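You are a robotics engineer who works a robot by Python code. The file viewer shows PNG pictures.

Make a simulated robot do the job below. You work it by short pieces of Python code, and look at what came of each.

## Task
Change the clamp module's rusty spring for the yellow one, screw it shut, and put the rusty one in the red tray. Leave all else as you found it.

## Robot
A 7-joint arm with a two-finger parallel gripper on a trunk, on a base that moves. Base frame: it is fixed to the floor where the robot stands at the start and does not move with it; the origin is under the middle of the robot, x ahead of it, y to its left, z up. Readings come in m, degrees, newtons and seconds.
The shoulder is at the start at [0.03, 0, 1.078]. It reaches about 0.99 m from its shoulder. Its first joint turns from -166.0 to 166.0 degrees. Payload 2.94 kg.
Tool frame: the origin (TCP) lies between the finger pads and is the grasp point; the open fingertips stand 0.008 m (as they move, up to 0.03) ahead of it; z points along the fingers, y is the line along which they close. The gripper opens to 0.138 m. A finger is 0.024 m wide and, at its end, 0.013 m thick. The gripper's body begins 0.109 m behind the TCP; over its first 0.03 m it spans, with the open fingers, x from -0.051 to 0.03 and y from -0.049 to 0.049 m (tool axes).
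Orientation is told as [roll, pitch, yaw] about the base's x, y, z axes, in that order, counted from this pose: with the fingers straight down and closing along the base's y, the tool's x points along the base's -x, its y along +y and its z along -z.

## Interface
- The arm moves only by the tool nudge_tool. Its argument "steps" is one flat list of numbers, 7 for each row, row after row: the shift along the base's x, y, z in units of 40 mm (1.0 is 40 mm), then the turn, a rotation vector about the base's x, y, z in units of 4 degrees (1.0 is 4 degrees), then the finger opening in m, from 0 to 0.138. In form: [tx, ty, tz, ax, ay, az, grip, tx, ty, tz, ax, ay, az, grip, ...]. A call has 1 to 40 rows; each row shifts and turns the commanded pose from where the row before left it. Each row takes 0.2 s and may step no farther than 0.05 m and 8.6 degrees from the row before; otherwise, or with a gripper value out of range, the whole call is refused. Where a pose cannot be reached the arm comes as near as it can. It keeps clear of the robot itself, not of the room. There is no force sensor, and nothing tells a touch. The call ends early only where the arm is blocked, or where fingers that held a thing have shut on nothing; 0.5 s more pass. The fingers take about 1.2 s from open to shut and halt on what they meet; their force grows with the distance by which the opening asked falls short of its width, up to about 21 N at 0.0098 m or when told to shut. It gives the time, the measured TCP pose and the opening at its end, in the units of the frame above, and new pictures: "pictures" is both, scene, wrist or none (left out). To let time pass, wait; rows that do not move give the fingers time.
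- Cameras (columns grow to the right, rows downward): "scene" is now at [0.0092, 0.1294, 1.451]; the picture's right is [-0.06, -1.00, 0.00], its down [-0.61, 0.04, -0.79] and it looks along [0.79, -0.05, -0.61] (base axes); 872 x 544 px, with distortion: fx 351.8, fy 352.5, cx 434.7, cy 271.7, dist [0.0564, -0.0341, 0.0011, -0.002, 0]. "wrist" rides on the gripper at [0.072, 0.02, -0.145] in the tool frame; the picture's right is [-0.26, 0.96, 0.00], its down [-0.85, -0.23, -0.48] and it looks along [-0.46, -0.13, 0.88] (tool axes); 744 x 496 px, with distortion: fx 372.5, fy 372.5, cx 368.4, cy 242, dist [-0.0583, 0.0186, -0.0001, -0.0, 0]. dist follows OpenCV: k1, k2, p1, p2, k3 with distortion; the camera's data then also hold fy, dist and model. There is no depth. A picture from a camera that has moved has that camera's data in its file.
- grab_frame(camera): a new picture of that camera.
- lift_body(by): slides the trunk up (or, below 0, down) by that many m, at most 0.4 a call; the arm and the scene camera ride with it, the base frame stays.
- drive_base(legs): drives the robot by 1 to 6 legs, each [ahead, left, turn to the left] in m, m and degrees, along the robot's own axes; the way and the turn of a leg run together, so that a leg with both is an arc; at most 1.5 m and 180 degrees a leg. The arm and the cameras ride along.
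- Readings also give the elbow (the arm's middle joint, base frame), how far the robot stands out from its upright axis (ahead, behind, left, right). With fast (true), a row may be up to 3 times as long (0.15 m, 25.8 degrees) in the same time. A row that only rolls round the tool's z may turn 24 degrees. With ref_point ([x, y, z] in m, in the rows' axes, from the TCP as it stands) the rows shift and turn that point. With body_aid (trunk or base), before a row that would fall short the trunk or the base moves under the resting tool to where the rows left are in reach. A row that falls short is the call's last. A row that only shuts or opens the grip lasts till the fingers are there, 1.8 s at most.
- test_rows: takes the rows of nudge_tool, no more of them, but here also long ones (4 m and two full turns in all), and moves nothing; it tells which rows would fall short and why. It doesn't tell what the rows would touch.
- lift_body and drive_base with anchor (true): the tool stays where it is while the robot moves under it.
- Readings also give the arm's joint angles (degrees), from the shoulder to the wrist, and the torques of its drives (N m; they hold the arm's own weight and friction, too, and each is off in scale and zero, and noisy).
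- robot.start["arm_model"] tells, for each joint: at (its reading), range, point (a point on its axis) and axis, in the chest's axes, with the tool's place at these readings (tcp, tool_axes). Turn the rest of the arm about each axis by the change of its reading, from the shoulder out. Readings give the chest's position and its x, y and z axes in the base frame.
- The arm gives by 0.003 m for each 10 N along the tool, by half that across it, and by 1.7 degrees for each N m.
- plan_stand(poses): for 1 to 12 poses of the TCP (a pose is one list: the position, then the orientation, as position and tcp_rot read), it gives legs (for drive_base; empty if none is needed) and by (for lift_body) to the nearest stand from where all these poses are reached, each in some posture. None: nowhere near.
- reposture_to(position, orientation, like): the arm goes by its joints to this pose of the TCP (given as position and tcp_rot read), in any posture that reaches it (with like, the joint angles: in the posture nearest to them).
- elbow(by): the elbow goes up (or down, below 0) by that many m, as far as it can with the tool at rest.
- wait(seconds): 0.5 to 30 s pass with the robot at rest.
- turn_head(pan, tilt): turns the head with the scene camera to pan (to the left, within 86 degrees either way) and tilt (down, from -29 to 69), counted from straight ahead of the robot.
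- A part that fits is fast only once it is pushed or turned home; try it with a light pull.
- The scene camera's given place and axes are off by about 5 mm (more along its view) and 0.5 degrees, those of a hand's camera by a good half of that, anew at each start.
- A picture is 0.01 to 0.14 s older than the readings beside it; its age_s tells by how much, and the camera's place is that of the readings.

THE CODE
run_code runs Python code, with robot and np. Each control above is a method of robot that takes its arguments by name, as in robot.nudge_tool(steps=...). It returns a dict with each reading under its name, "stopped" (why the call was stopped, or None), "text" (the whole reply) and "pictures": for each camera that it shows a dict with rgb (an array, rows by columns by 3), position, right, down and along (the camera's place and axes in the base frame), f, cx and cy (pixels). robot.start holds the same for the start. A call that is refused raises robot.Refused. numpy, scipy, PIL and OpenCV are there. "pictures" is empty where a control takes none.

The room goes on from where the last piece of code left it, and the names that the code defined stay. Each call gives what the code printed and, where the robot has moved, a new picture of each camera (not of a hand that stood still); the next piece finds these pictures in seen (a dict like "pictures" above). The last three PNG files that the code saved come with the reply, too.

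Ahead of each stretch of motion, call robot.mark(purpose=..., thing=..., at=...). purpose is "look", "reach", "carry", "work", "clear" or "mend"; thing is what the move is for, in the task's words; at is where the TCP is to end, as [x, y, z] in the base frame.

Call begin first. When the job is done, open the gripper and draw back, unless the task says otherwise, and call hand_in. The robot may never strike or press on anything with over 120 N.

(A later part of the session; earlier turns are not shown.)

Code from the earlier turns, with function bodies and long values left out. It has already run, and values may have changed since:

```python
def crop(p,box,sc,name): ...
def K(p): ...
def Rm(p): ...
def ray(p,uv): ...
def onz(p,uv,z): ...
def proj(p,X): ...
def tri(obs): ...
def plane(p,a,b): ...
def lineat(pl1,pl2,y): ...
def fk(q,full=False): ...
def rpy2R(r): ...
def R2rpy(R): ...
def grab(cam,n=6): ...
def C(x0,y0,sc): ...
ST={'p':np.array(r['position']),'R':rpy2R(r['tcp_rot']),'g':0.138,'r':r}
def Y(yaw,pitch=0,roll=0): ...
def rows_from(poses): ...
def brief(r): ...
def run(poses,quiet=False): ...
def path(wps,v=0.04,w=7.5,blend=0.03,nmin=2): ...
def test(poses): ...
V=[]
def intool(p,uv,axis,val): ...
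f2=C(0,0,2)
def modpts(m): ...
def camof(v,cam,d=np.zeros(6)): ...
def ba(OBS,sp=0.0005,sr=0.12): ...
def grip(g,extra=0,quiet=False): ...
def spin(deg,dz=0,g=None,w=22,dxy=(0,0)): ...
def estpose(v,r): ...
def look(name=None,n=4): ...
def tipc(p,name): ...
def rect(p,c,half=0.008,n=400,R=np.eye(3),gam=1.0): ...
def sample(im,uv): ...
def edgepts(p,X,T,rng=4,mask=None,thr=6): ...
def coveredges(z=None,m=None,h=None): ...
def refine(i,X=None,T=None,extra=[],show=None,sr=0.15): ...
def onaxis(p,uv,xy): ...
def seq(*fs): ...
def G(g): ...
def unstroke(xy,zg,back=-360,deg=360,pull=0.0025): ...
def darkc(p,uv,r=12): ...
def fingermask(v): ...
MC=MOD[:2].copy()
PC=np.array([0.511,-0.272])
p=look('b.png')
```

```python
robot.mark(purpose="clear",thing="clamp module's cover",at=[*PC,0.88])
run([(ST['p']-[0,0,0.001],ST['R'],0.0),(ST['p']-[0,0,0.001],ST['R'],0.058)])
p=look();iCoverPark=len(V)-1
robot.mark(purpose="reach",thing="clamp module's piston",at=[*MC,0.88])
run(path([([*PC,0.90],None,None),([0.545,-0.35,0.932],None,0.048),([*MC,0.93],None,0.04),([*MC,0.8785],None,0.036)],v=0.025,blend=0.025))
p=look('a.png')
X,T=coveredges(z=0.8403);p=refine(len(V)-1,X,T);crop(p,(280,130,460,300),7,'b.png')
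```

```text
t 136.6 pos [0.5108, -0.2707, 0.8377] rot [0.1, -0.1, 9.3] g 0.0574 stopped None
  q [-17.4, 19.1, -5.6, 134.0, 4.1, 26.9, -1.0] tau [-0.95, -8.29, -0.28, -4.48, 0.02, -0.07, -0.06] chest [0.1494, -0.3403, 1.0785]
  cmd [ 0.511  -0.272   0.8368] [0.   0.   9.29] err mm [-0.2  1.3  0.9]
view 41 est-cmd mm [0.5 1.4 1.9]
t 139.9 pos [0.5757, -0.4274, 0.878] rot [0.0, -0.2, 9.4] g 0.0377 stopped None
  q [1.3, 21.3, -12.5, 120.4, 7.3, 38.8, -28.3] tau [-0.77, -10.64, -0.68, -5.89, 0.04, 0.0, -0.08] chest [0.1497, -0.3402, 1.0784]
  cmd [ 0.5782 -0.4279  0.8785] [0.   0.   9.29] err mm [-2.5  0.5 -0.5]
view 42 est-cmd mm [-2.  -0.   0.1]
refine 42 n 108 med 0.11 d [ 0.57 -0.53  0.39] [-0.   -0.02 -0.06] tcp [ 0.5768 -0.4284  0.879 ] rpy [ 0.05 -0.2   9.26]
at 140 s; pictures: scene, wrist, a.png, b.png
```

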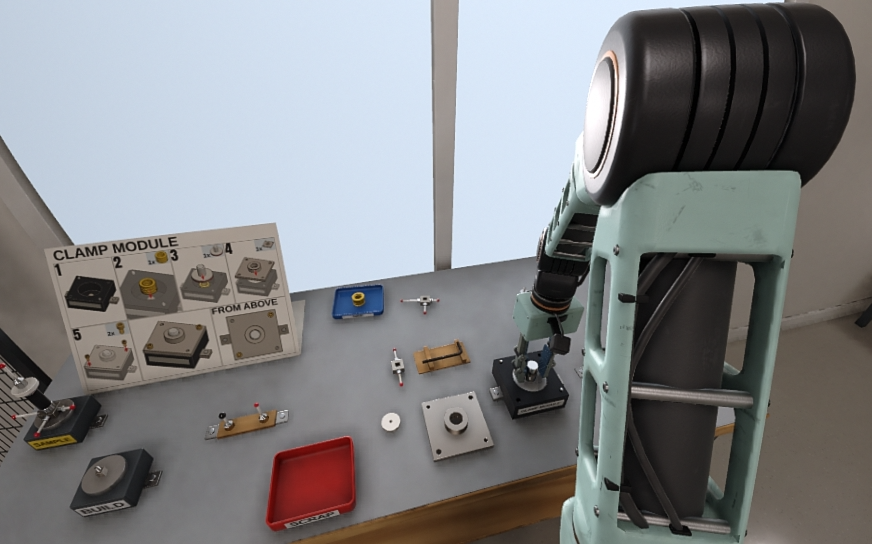

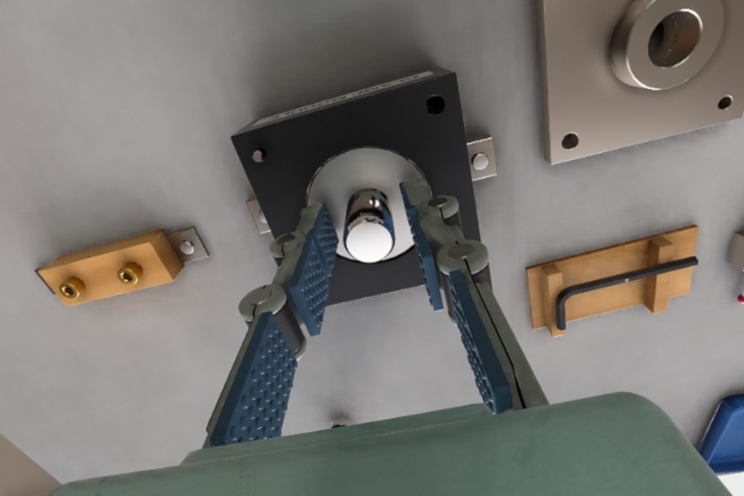

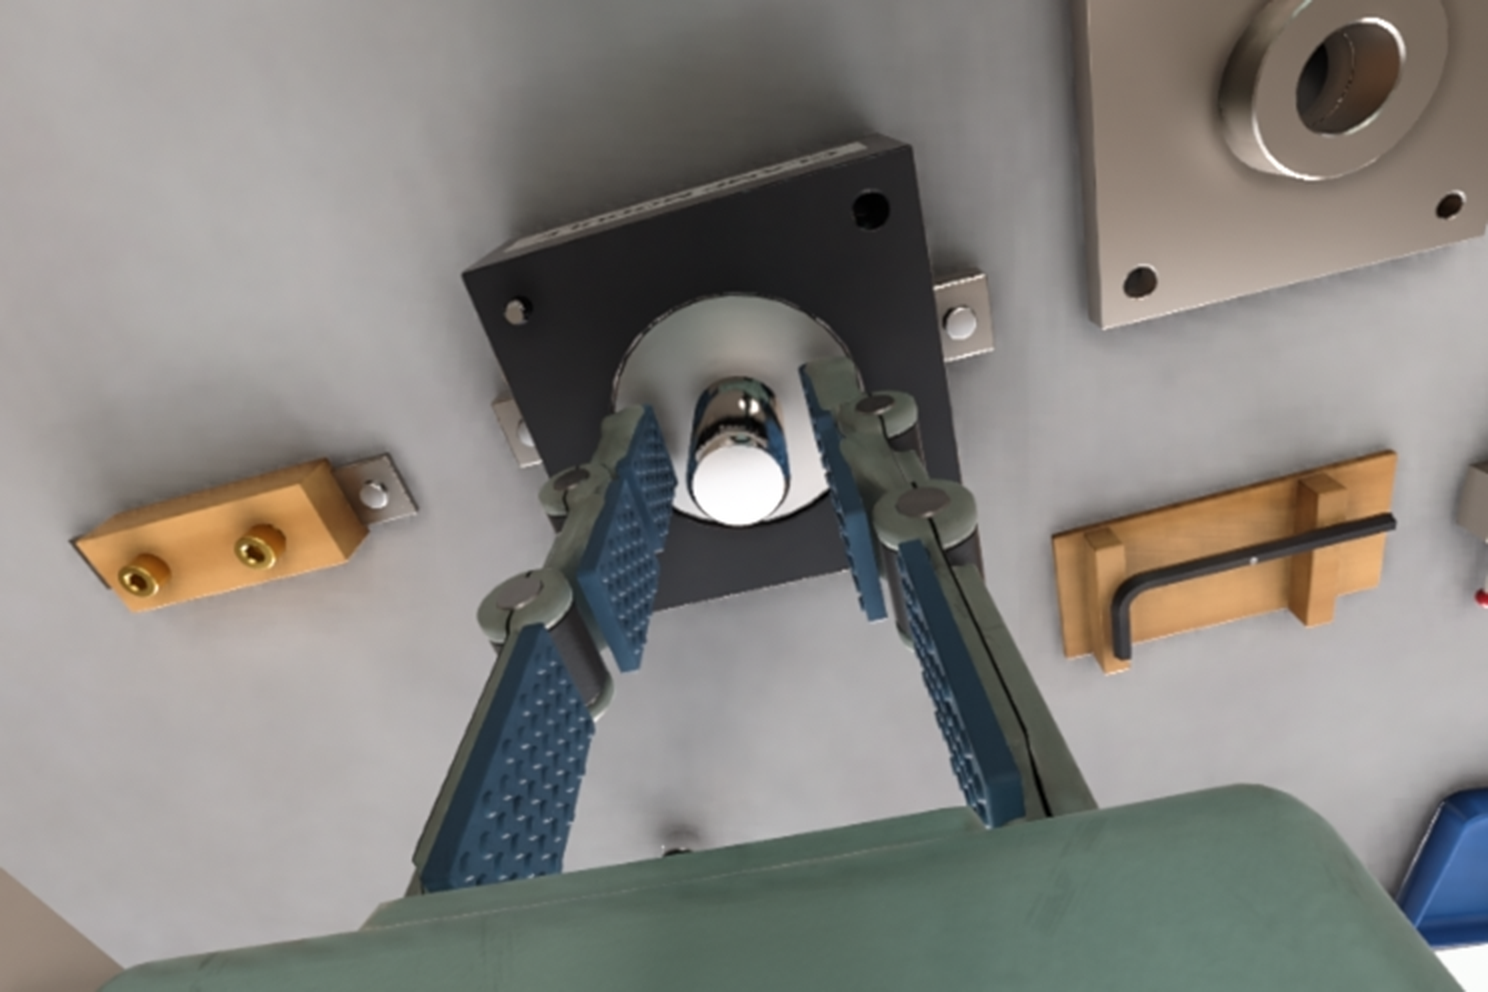

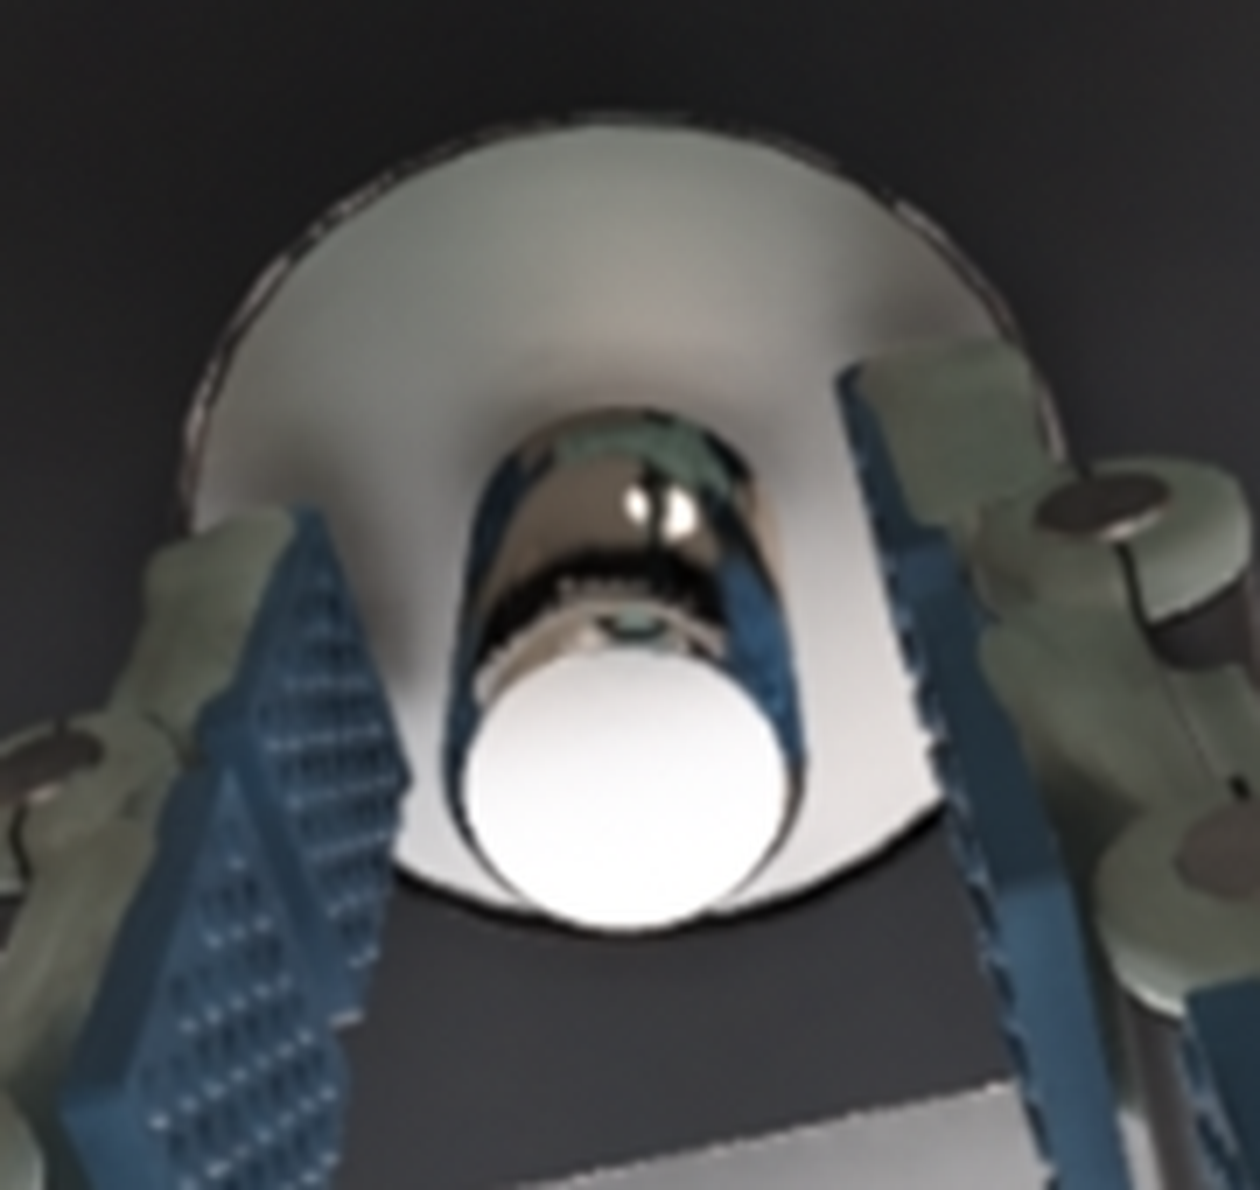

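```python
c=C(280,130,7);print('rod top',onaxis(p,c(627,791),MC),onz(p,c(627,791),0.8764))
HX,HT=coveredges(z=0.8403)
def href(i=None): return refine(len(V)-1 if i is None else i,HX,HT)
ST['p']=ST['p']+np.array([-0.0012,-0.0003,0.0003])
r=run(seq(lambda:path([([*MC,0.8788],None,None)],v=0.003),G(0.0)))
p=look();p=href();iPistonRef=len(V)-1;crop(p,(280,130,460,300),7,'b.png')
assert 0.018<r['grip_width']<0.026
PP=np.array([0.712,-0.42])
robot.mark(purpose="carry",thing="clamp module's piston",at=[*PP,0.845])
run(path([([*MC,0.925],None,None)],v=0.01))
p=look('a.png');p=href()
S2=grab('scene');crop(S2,(480,320,600,430),9,'c.png')
```

```text
rod top (np.float64(0.87726), array([0.01, 0.09])) [ 0.5787 -0.4278  0.8764]
t 141.2 pos [0.578, -0.4262, 0.8788] rot [0.0, -0.2, 9.4] g 0.024 stopped None
  q [1.2, 21.3, -12.4, 120.2, 7.3, 39.0, -28.0] tau [-1.44, -10.64, -0.47, -5.61, 0.06, 0.21, -0.02] chest [0.1497, -0.3403, 1.0784]
  cmd [ 0.5782 -0.4279  0.8788] [0.   0.   9.29] err mm [-0.2  1.7  0. ]
view 43 est-cmd mm [0.1 0.7 0.6]
refine 43 n 111 med 0.14 d [2.   0.13 0.09] [-0.05  0.85  0.04] tcp [ 0.5803 -0.4271  0.8794] rpy [0.09 0.63 9.36]
t 142.9 pos [0.58, -0.4277, 0.9264] rot [0.0, -0.2, 9.4] g 0.024 stopped None
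  q [0.4, 16.3, -13.2, 117.7, 5.2, 46.3, -26.3] tau [-1.08, -10.42, -0.71, -7.68, -0.06, 0.11, 0.0] chest [0.1497, -0.3402, 1.0784]
  cmd [ 0.5782 -0.4279  0.925 ] [0.   0.   9.29] err mm [1.8 0.2 1.4]
view 44 est-cmd mm [ 2.  -0.1  1.2]
refine 44 n 106 med 0.07 d [-0.22 -0.15  0.17] [-0.    0.01 -0.04] tcp [ 0.58   -0.4281  0.9263] rpy [ 0.02 -0.21  9.27]
at 143 s; pictures: scene, wrist, b.png, a.png, c.png
```

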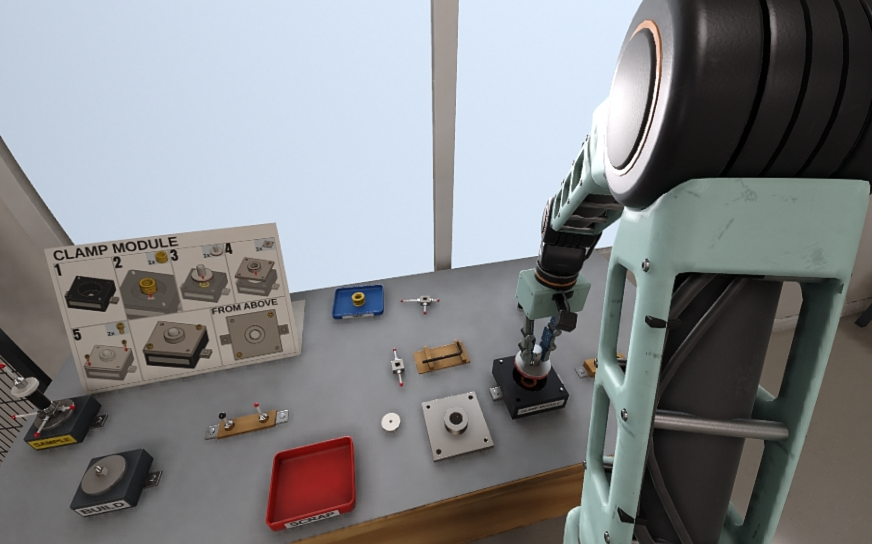

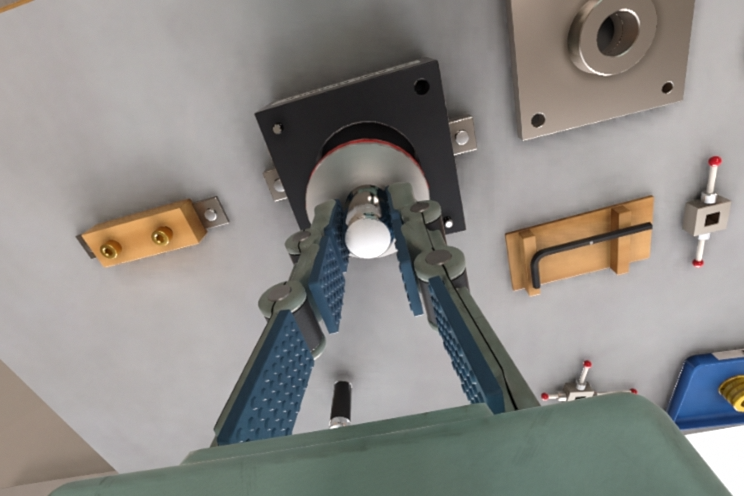

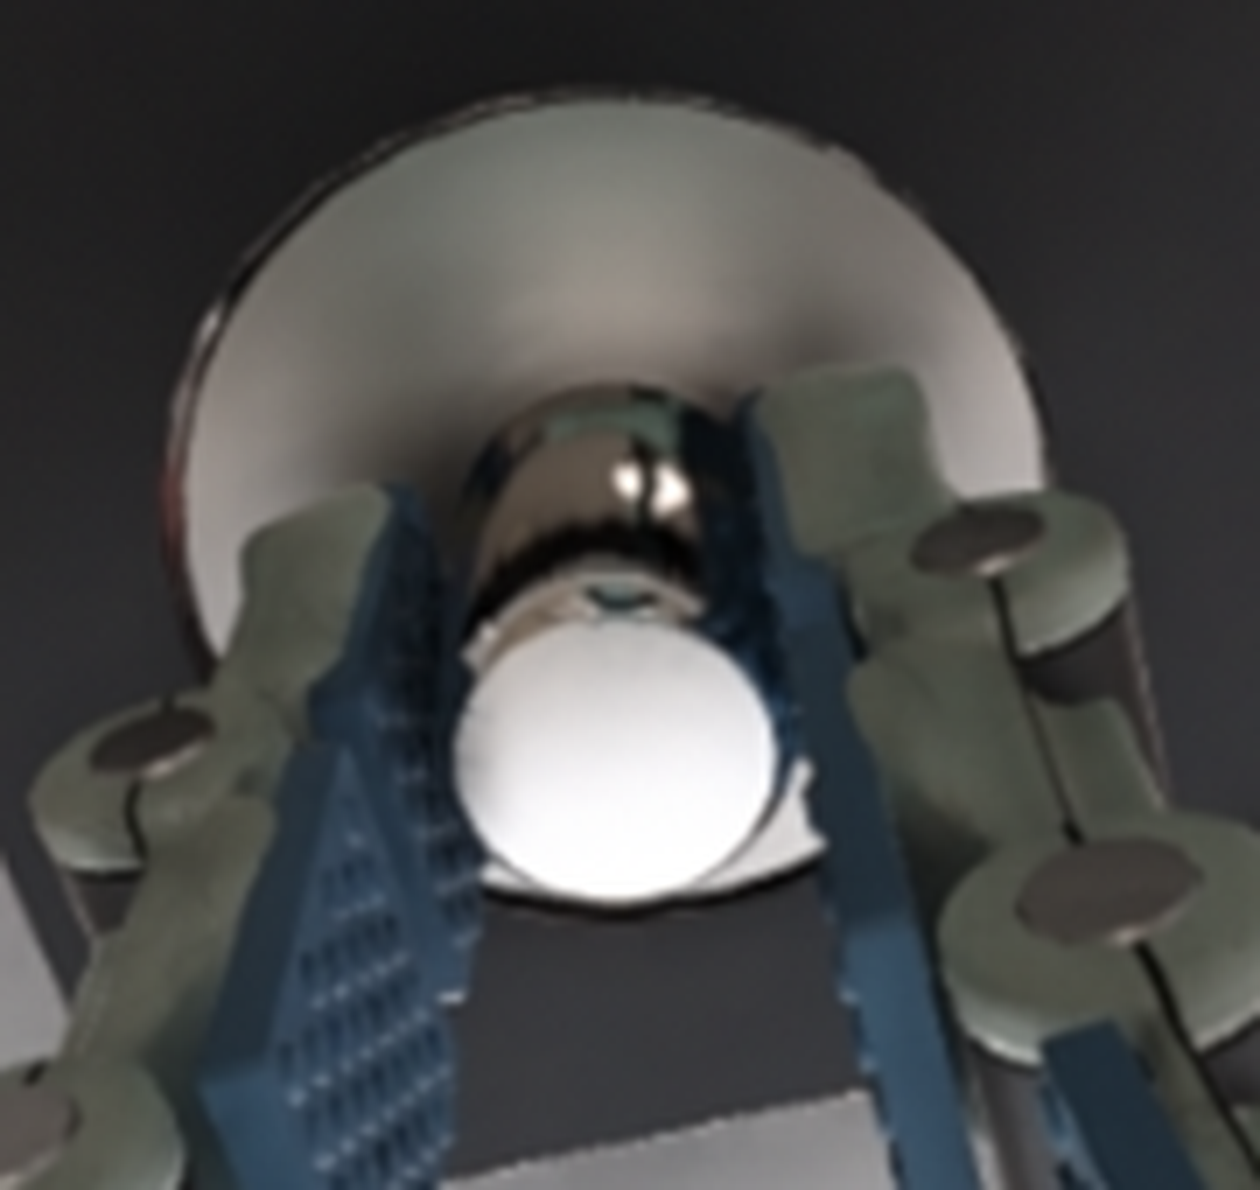

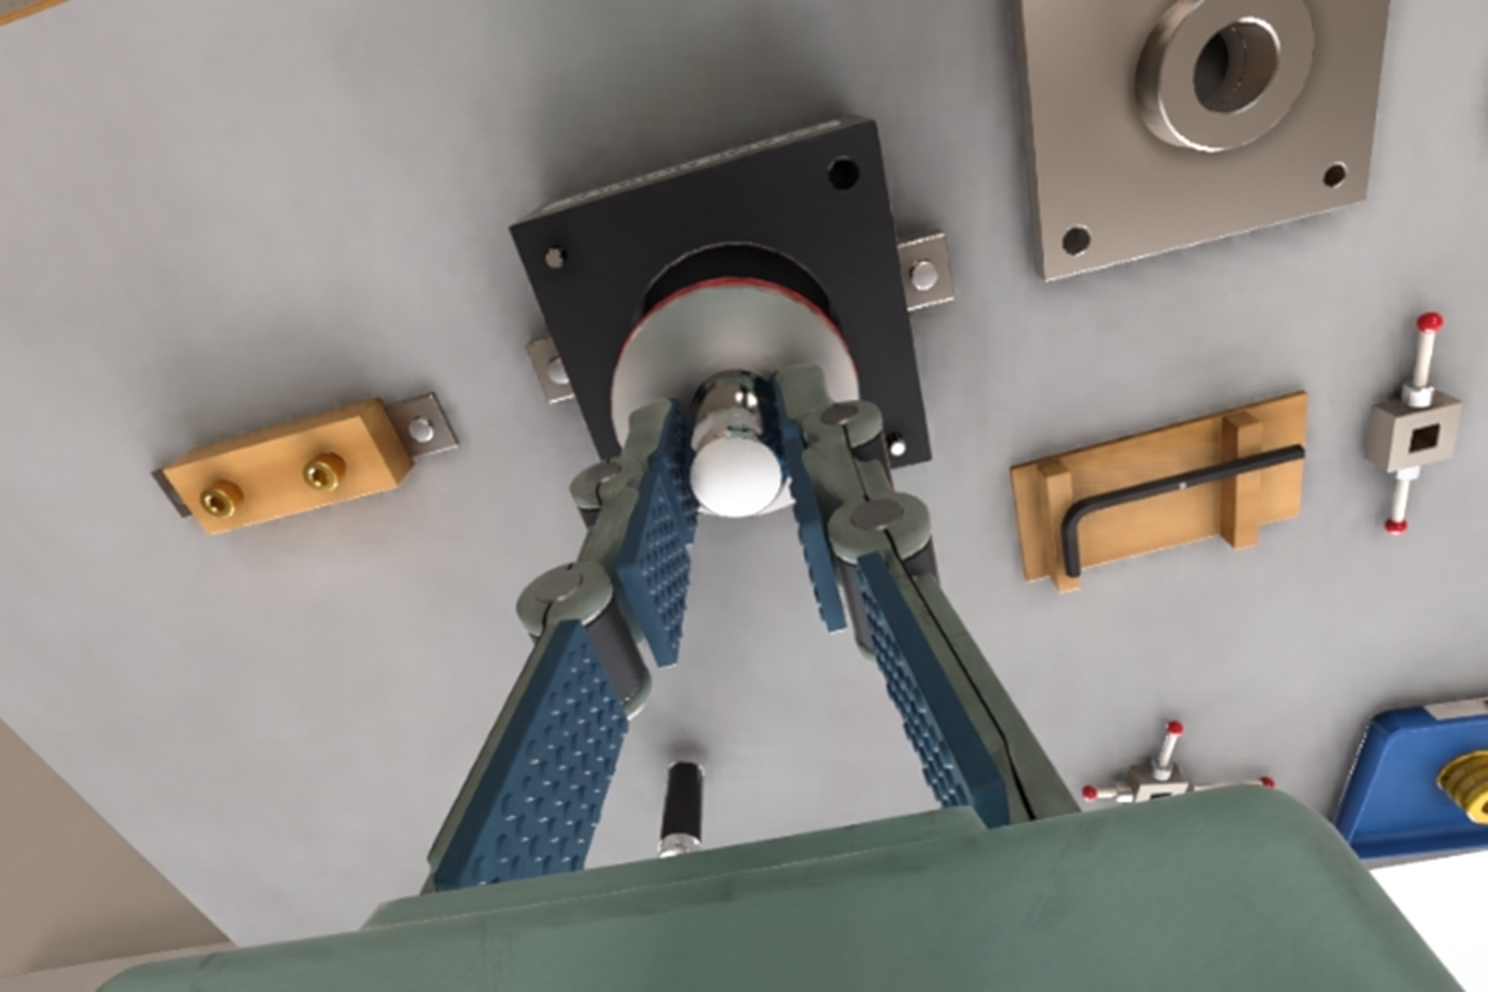

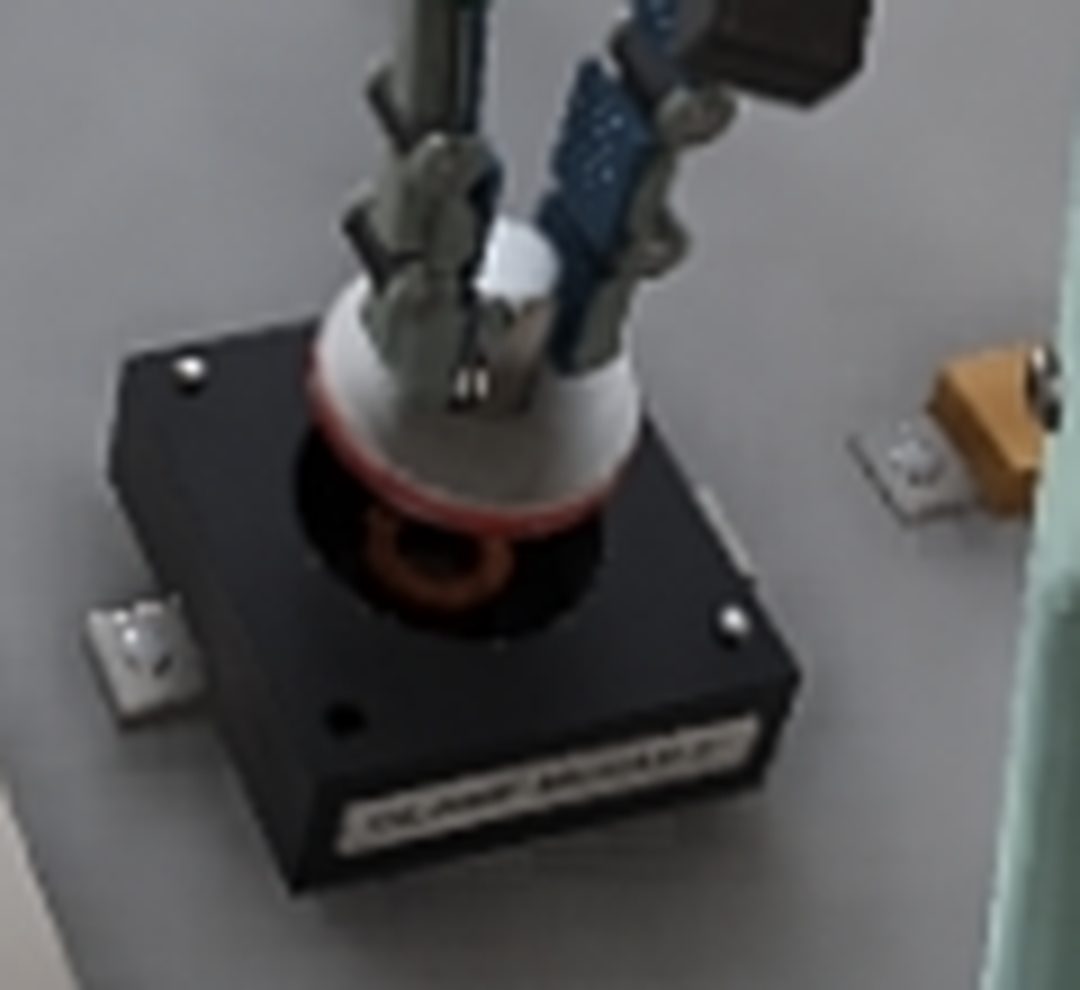

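```python
ST['p']=ST['p']+np.array([0.0015,0,0.0007])
run(path([([*PP,0.922],None,None),([*PP,0.858],None,None)],v=0.025,blend=0.025))
p=look('a.png');crop((p['rgb']/255.)**.6*255 if False else np.uint8((p['rgb']/255.)**.6*255),(200,0,520,120),4,'b.png')
S2=grab('scene');crop(np.uint8((S2['rgb']/255.)**.6*255),(480,300,600,430),9,'c.png')
```

```text
t 145.3 pos [0.7123, -0.4186, 0.8571] rot [0.0, -0.2, 9.5] g 0.024 stopped None
  q [1.0, 39.2, -9.8, 92.8, 8.4, 48.5, -23.8] tau [-0.74, -16.52, -1.11, -7.76, -0.01, 0.16, -0.03] chest [0.1499, -0.3403, 1.0784]
  cmd [ 0.712 -0.42   0.858] [0.   0.   9.29] err mm [ 0.3  1.4 -0.9]
view 45 est-cmd mm [-0.3  1.4 -0.2]
at 145 s; pictures: scene, wrist, a.png, b.png, c.png
```

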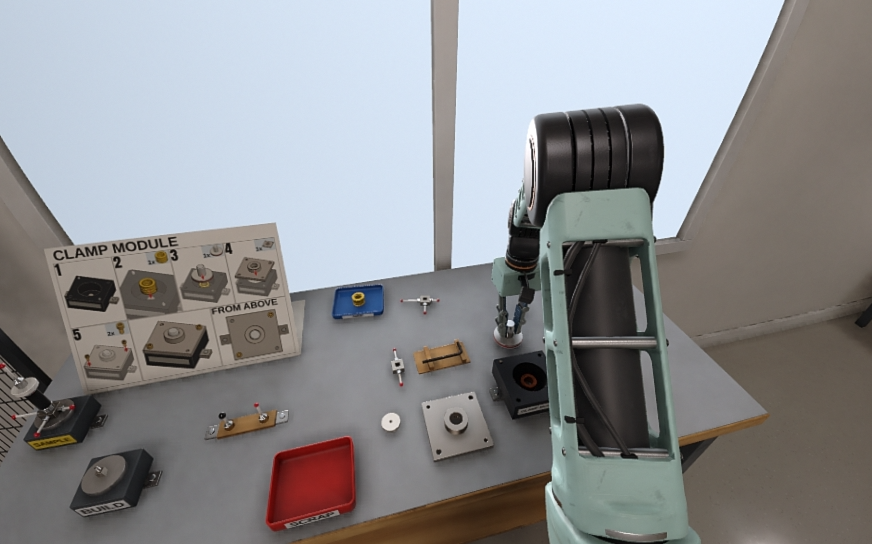

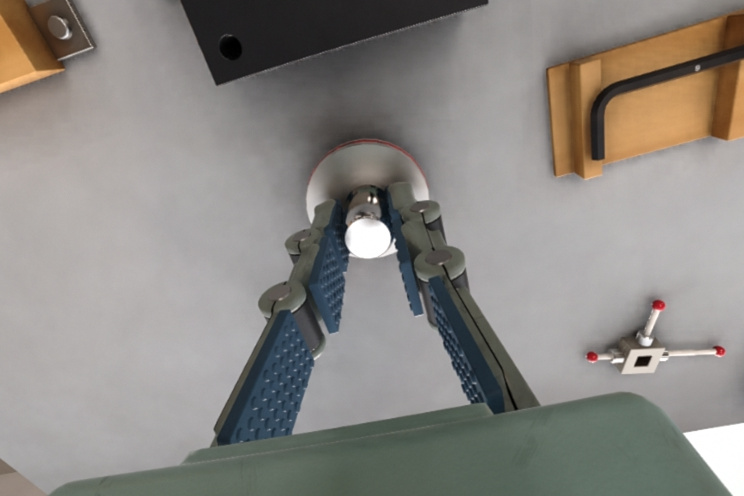

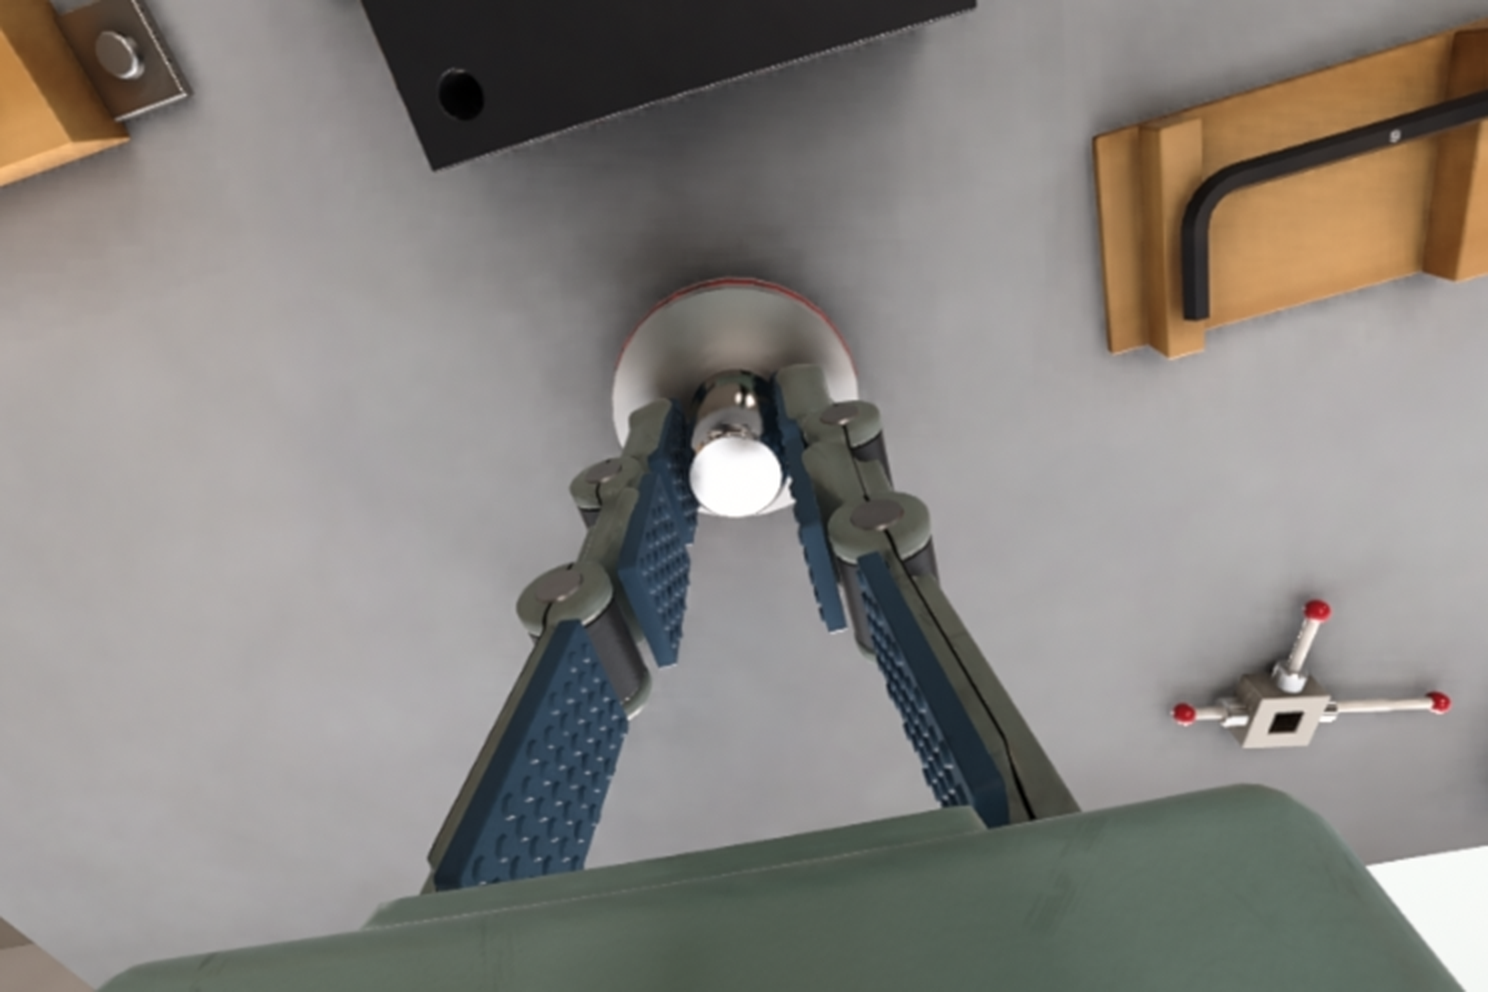

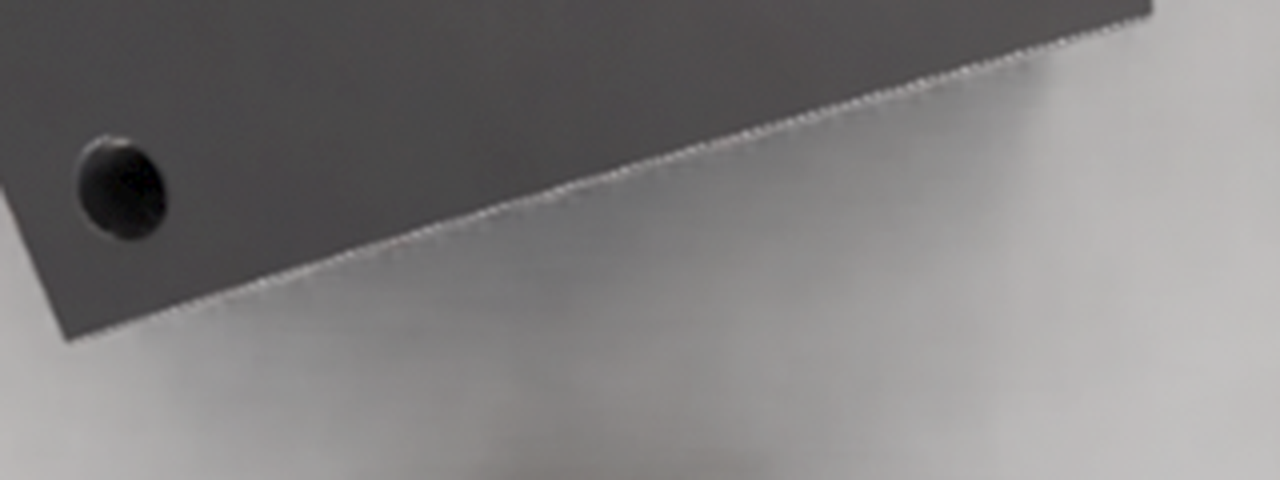

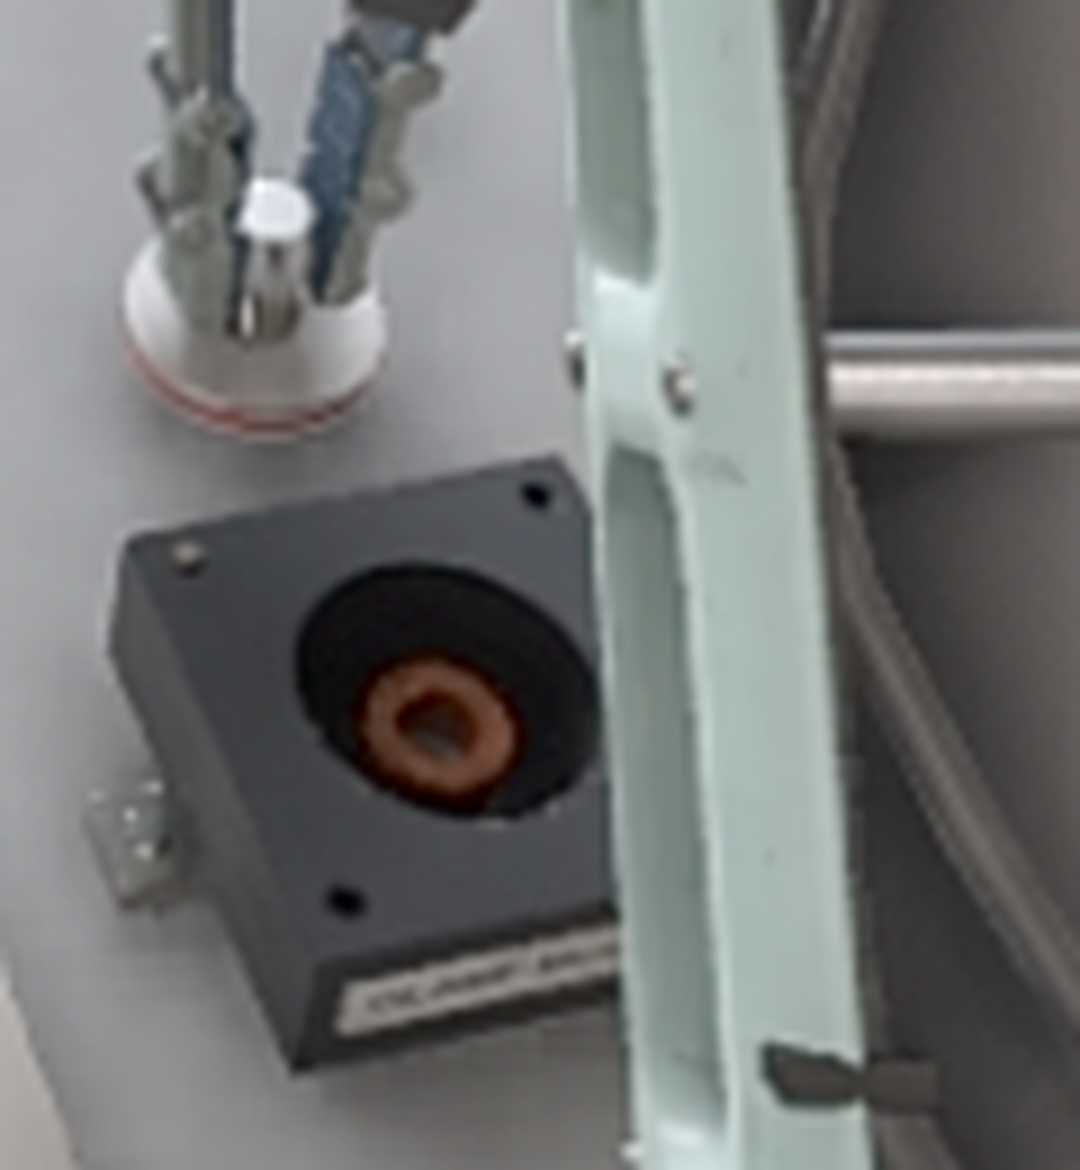

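```python
run(path([([*PP,0.8465],None,None)],v=0.004))
p=look('a.png')
```

```text
t 146.4 pos [0.711, -0.4176, 0.8504] rot [0.1, -0.2, 9.5] g 0.024 stopped None
  q [1.2, 40.2, -9.6, 92.8, 8.6, 47.7, -24.0] tau [-0.88, -13.11, -0.67, -6.47, 0.01, -0.13, -0.04] chest [0.1493, -0.3402, 1.0785]
  cmd [ 0.712  -0.42    0.8465] [0.   0.   9.29] err mm [-1.   2.4  3.9]
view 46 est-cmd mm [0.  1.6 3.5]
at 146 s; pictures: scene, wrist, a.png
```

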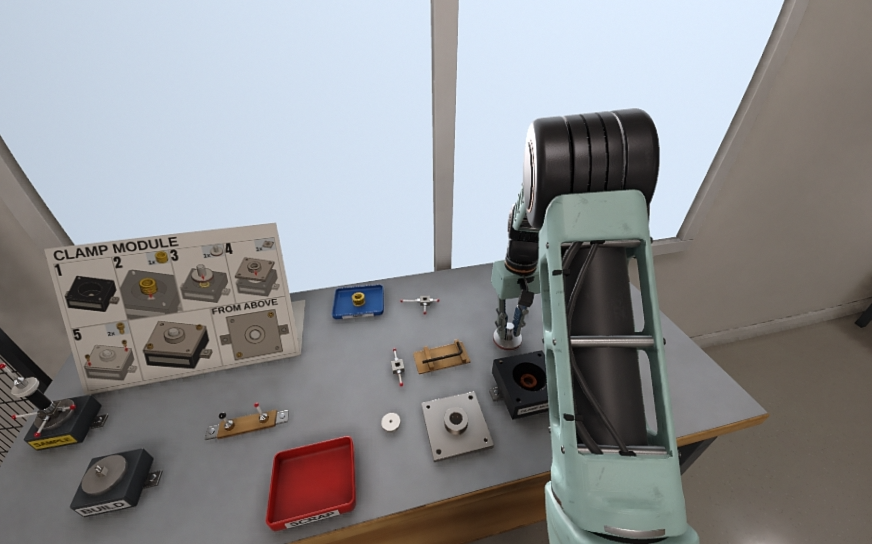

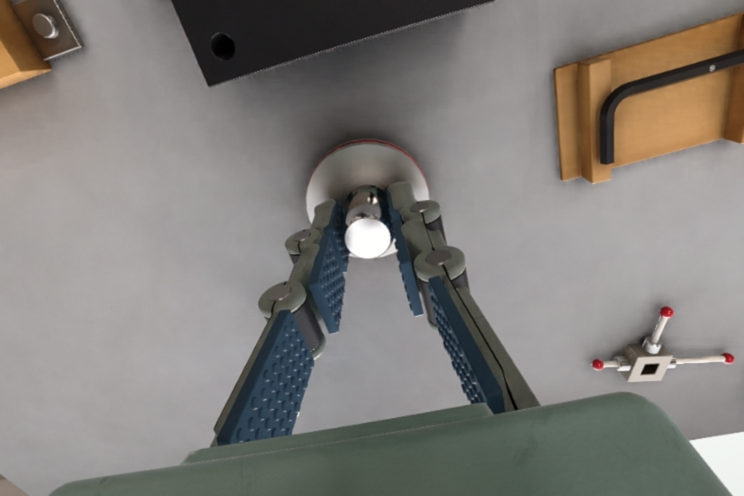

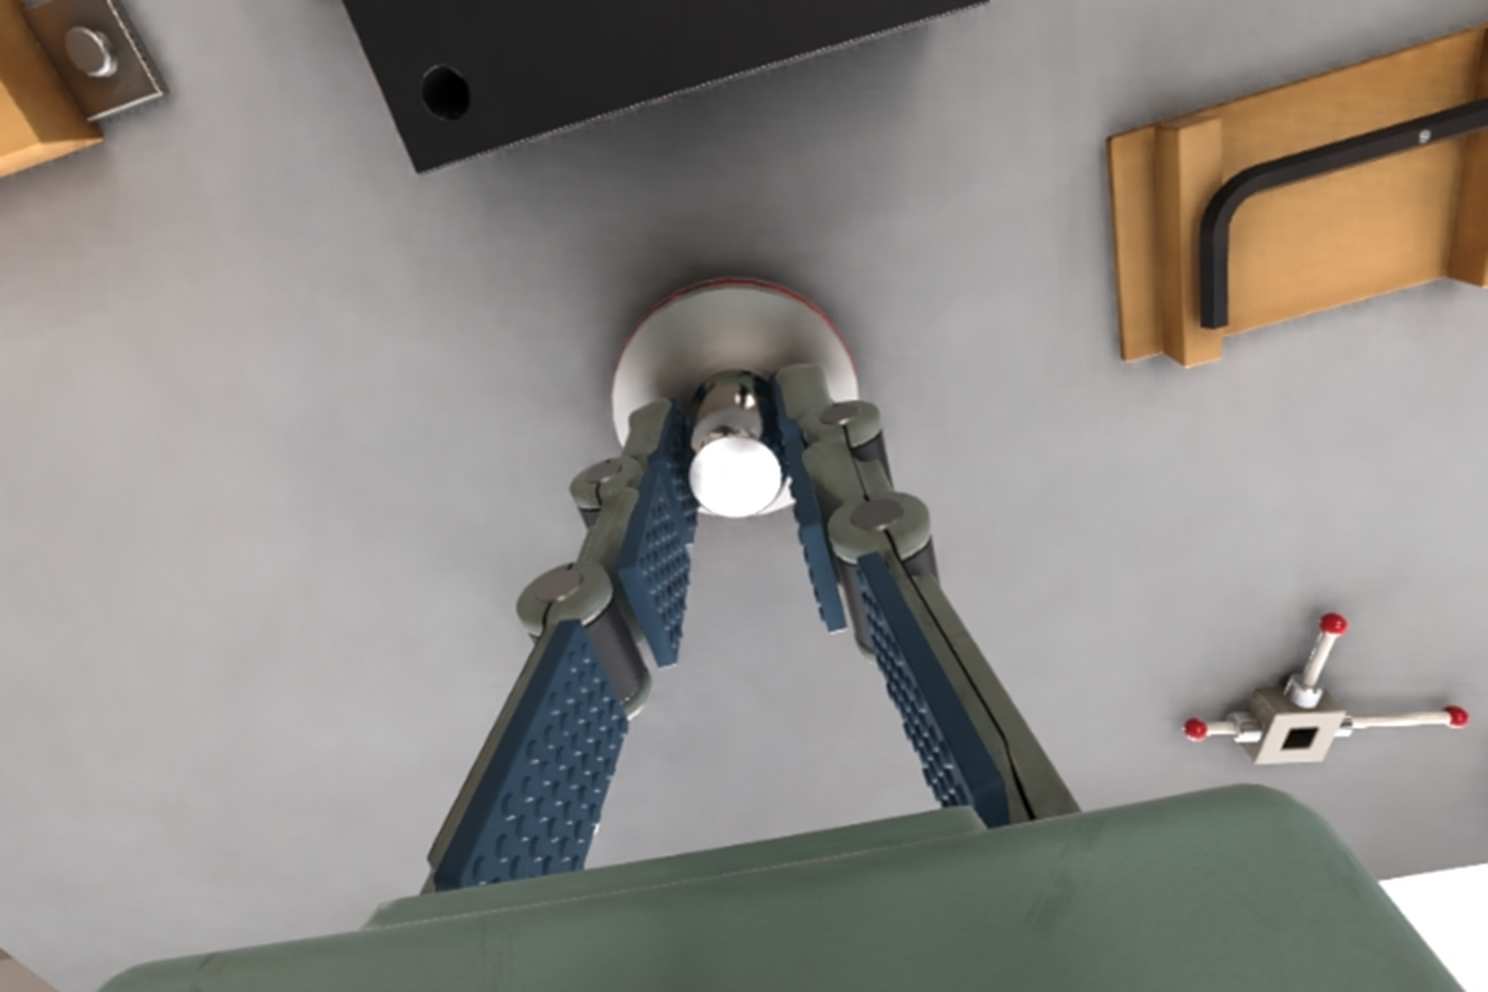

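```python
robot.mark(purpose="clear",thing="clamp module's piston",at=[*PP,0.9])
grip(0.038);p=look();iPistonPark=len(V)-1;crop(p,(280,130,460,300),5,'c.png')
ST['p']=ST['p']+np.array([0,0.0006,0])
robot.mark(purpose="reach",thing="rusty spring",at=[*MC,0.85])
run(seq(lambda:path([([*PP,0.905],None,None),([*MC,0.905],None,None),([*MC,0.884],None,None)],v=0.025,blend=0.016)))
p=look('a.png');p=href()
def gam(p,g=.55): return np.uint8((p['rgb']/255.)**g*255)
crop(gam(p),(280,120,460,280),8,'b.png')
```

```text
t 147.0 pos [0.7115, -0.4193, 0.8456] rot [0.2, -0.2, 9.4] g 0.0377 stopped None
  q [1.3, 40.4, -9.5, 92.8, 8.7, 47.3, -24.1] tau [-1.2, -15.56, -1.2, -6.55, -0.07, 0.0, -0.01] chest [0.1496, -0.3402, 1.0784]
  cmd [ 0.712  -0.42    0.8465] [0.   0.   9.29] err mm [-0.5  0.7 -0.9]
view 47 est-cmd mm [-0.2  1.  -0.2]
t 149.6 pos [0.5768, -0.4277, 0.8837] rot [0.1, -0.2, 9.4] g 0.0377 stopped None
  q [2.8, 20.6, -10.9, 120.2, 6.3, 39.6, -27.5] tau [-0.68, -10.19, -0.57, -6.37, -0.02, 0.14, -0.04] chest [0.1498, -0.3402, 1.0784]
  cmd [ 0.5782 -0.4279  0.884 ] [0.   0.   9.29] err mm [-1.4  0.2 -0.3]
view 48 est-cmd mm [-1.3 -0.4 -0.3]
refine 48 n 105 med 0.14 d [ 2.18  0.27 -0.32] [-0.01  0.86  0.03] tcp [ 0.5791 -0.428   0.8834] rpy [0.28 0.65 9.38]
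at 150 s; pictures: scene, wrist, c.png, a.png, b.png
```

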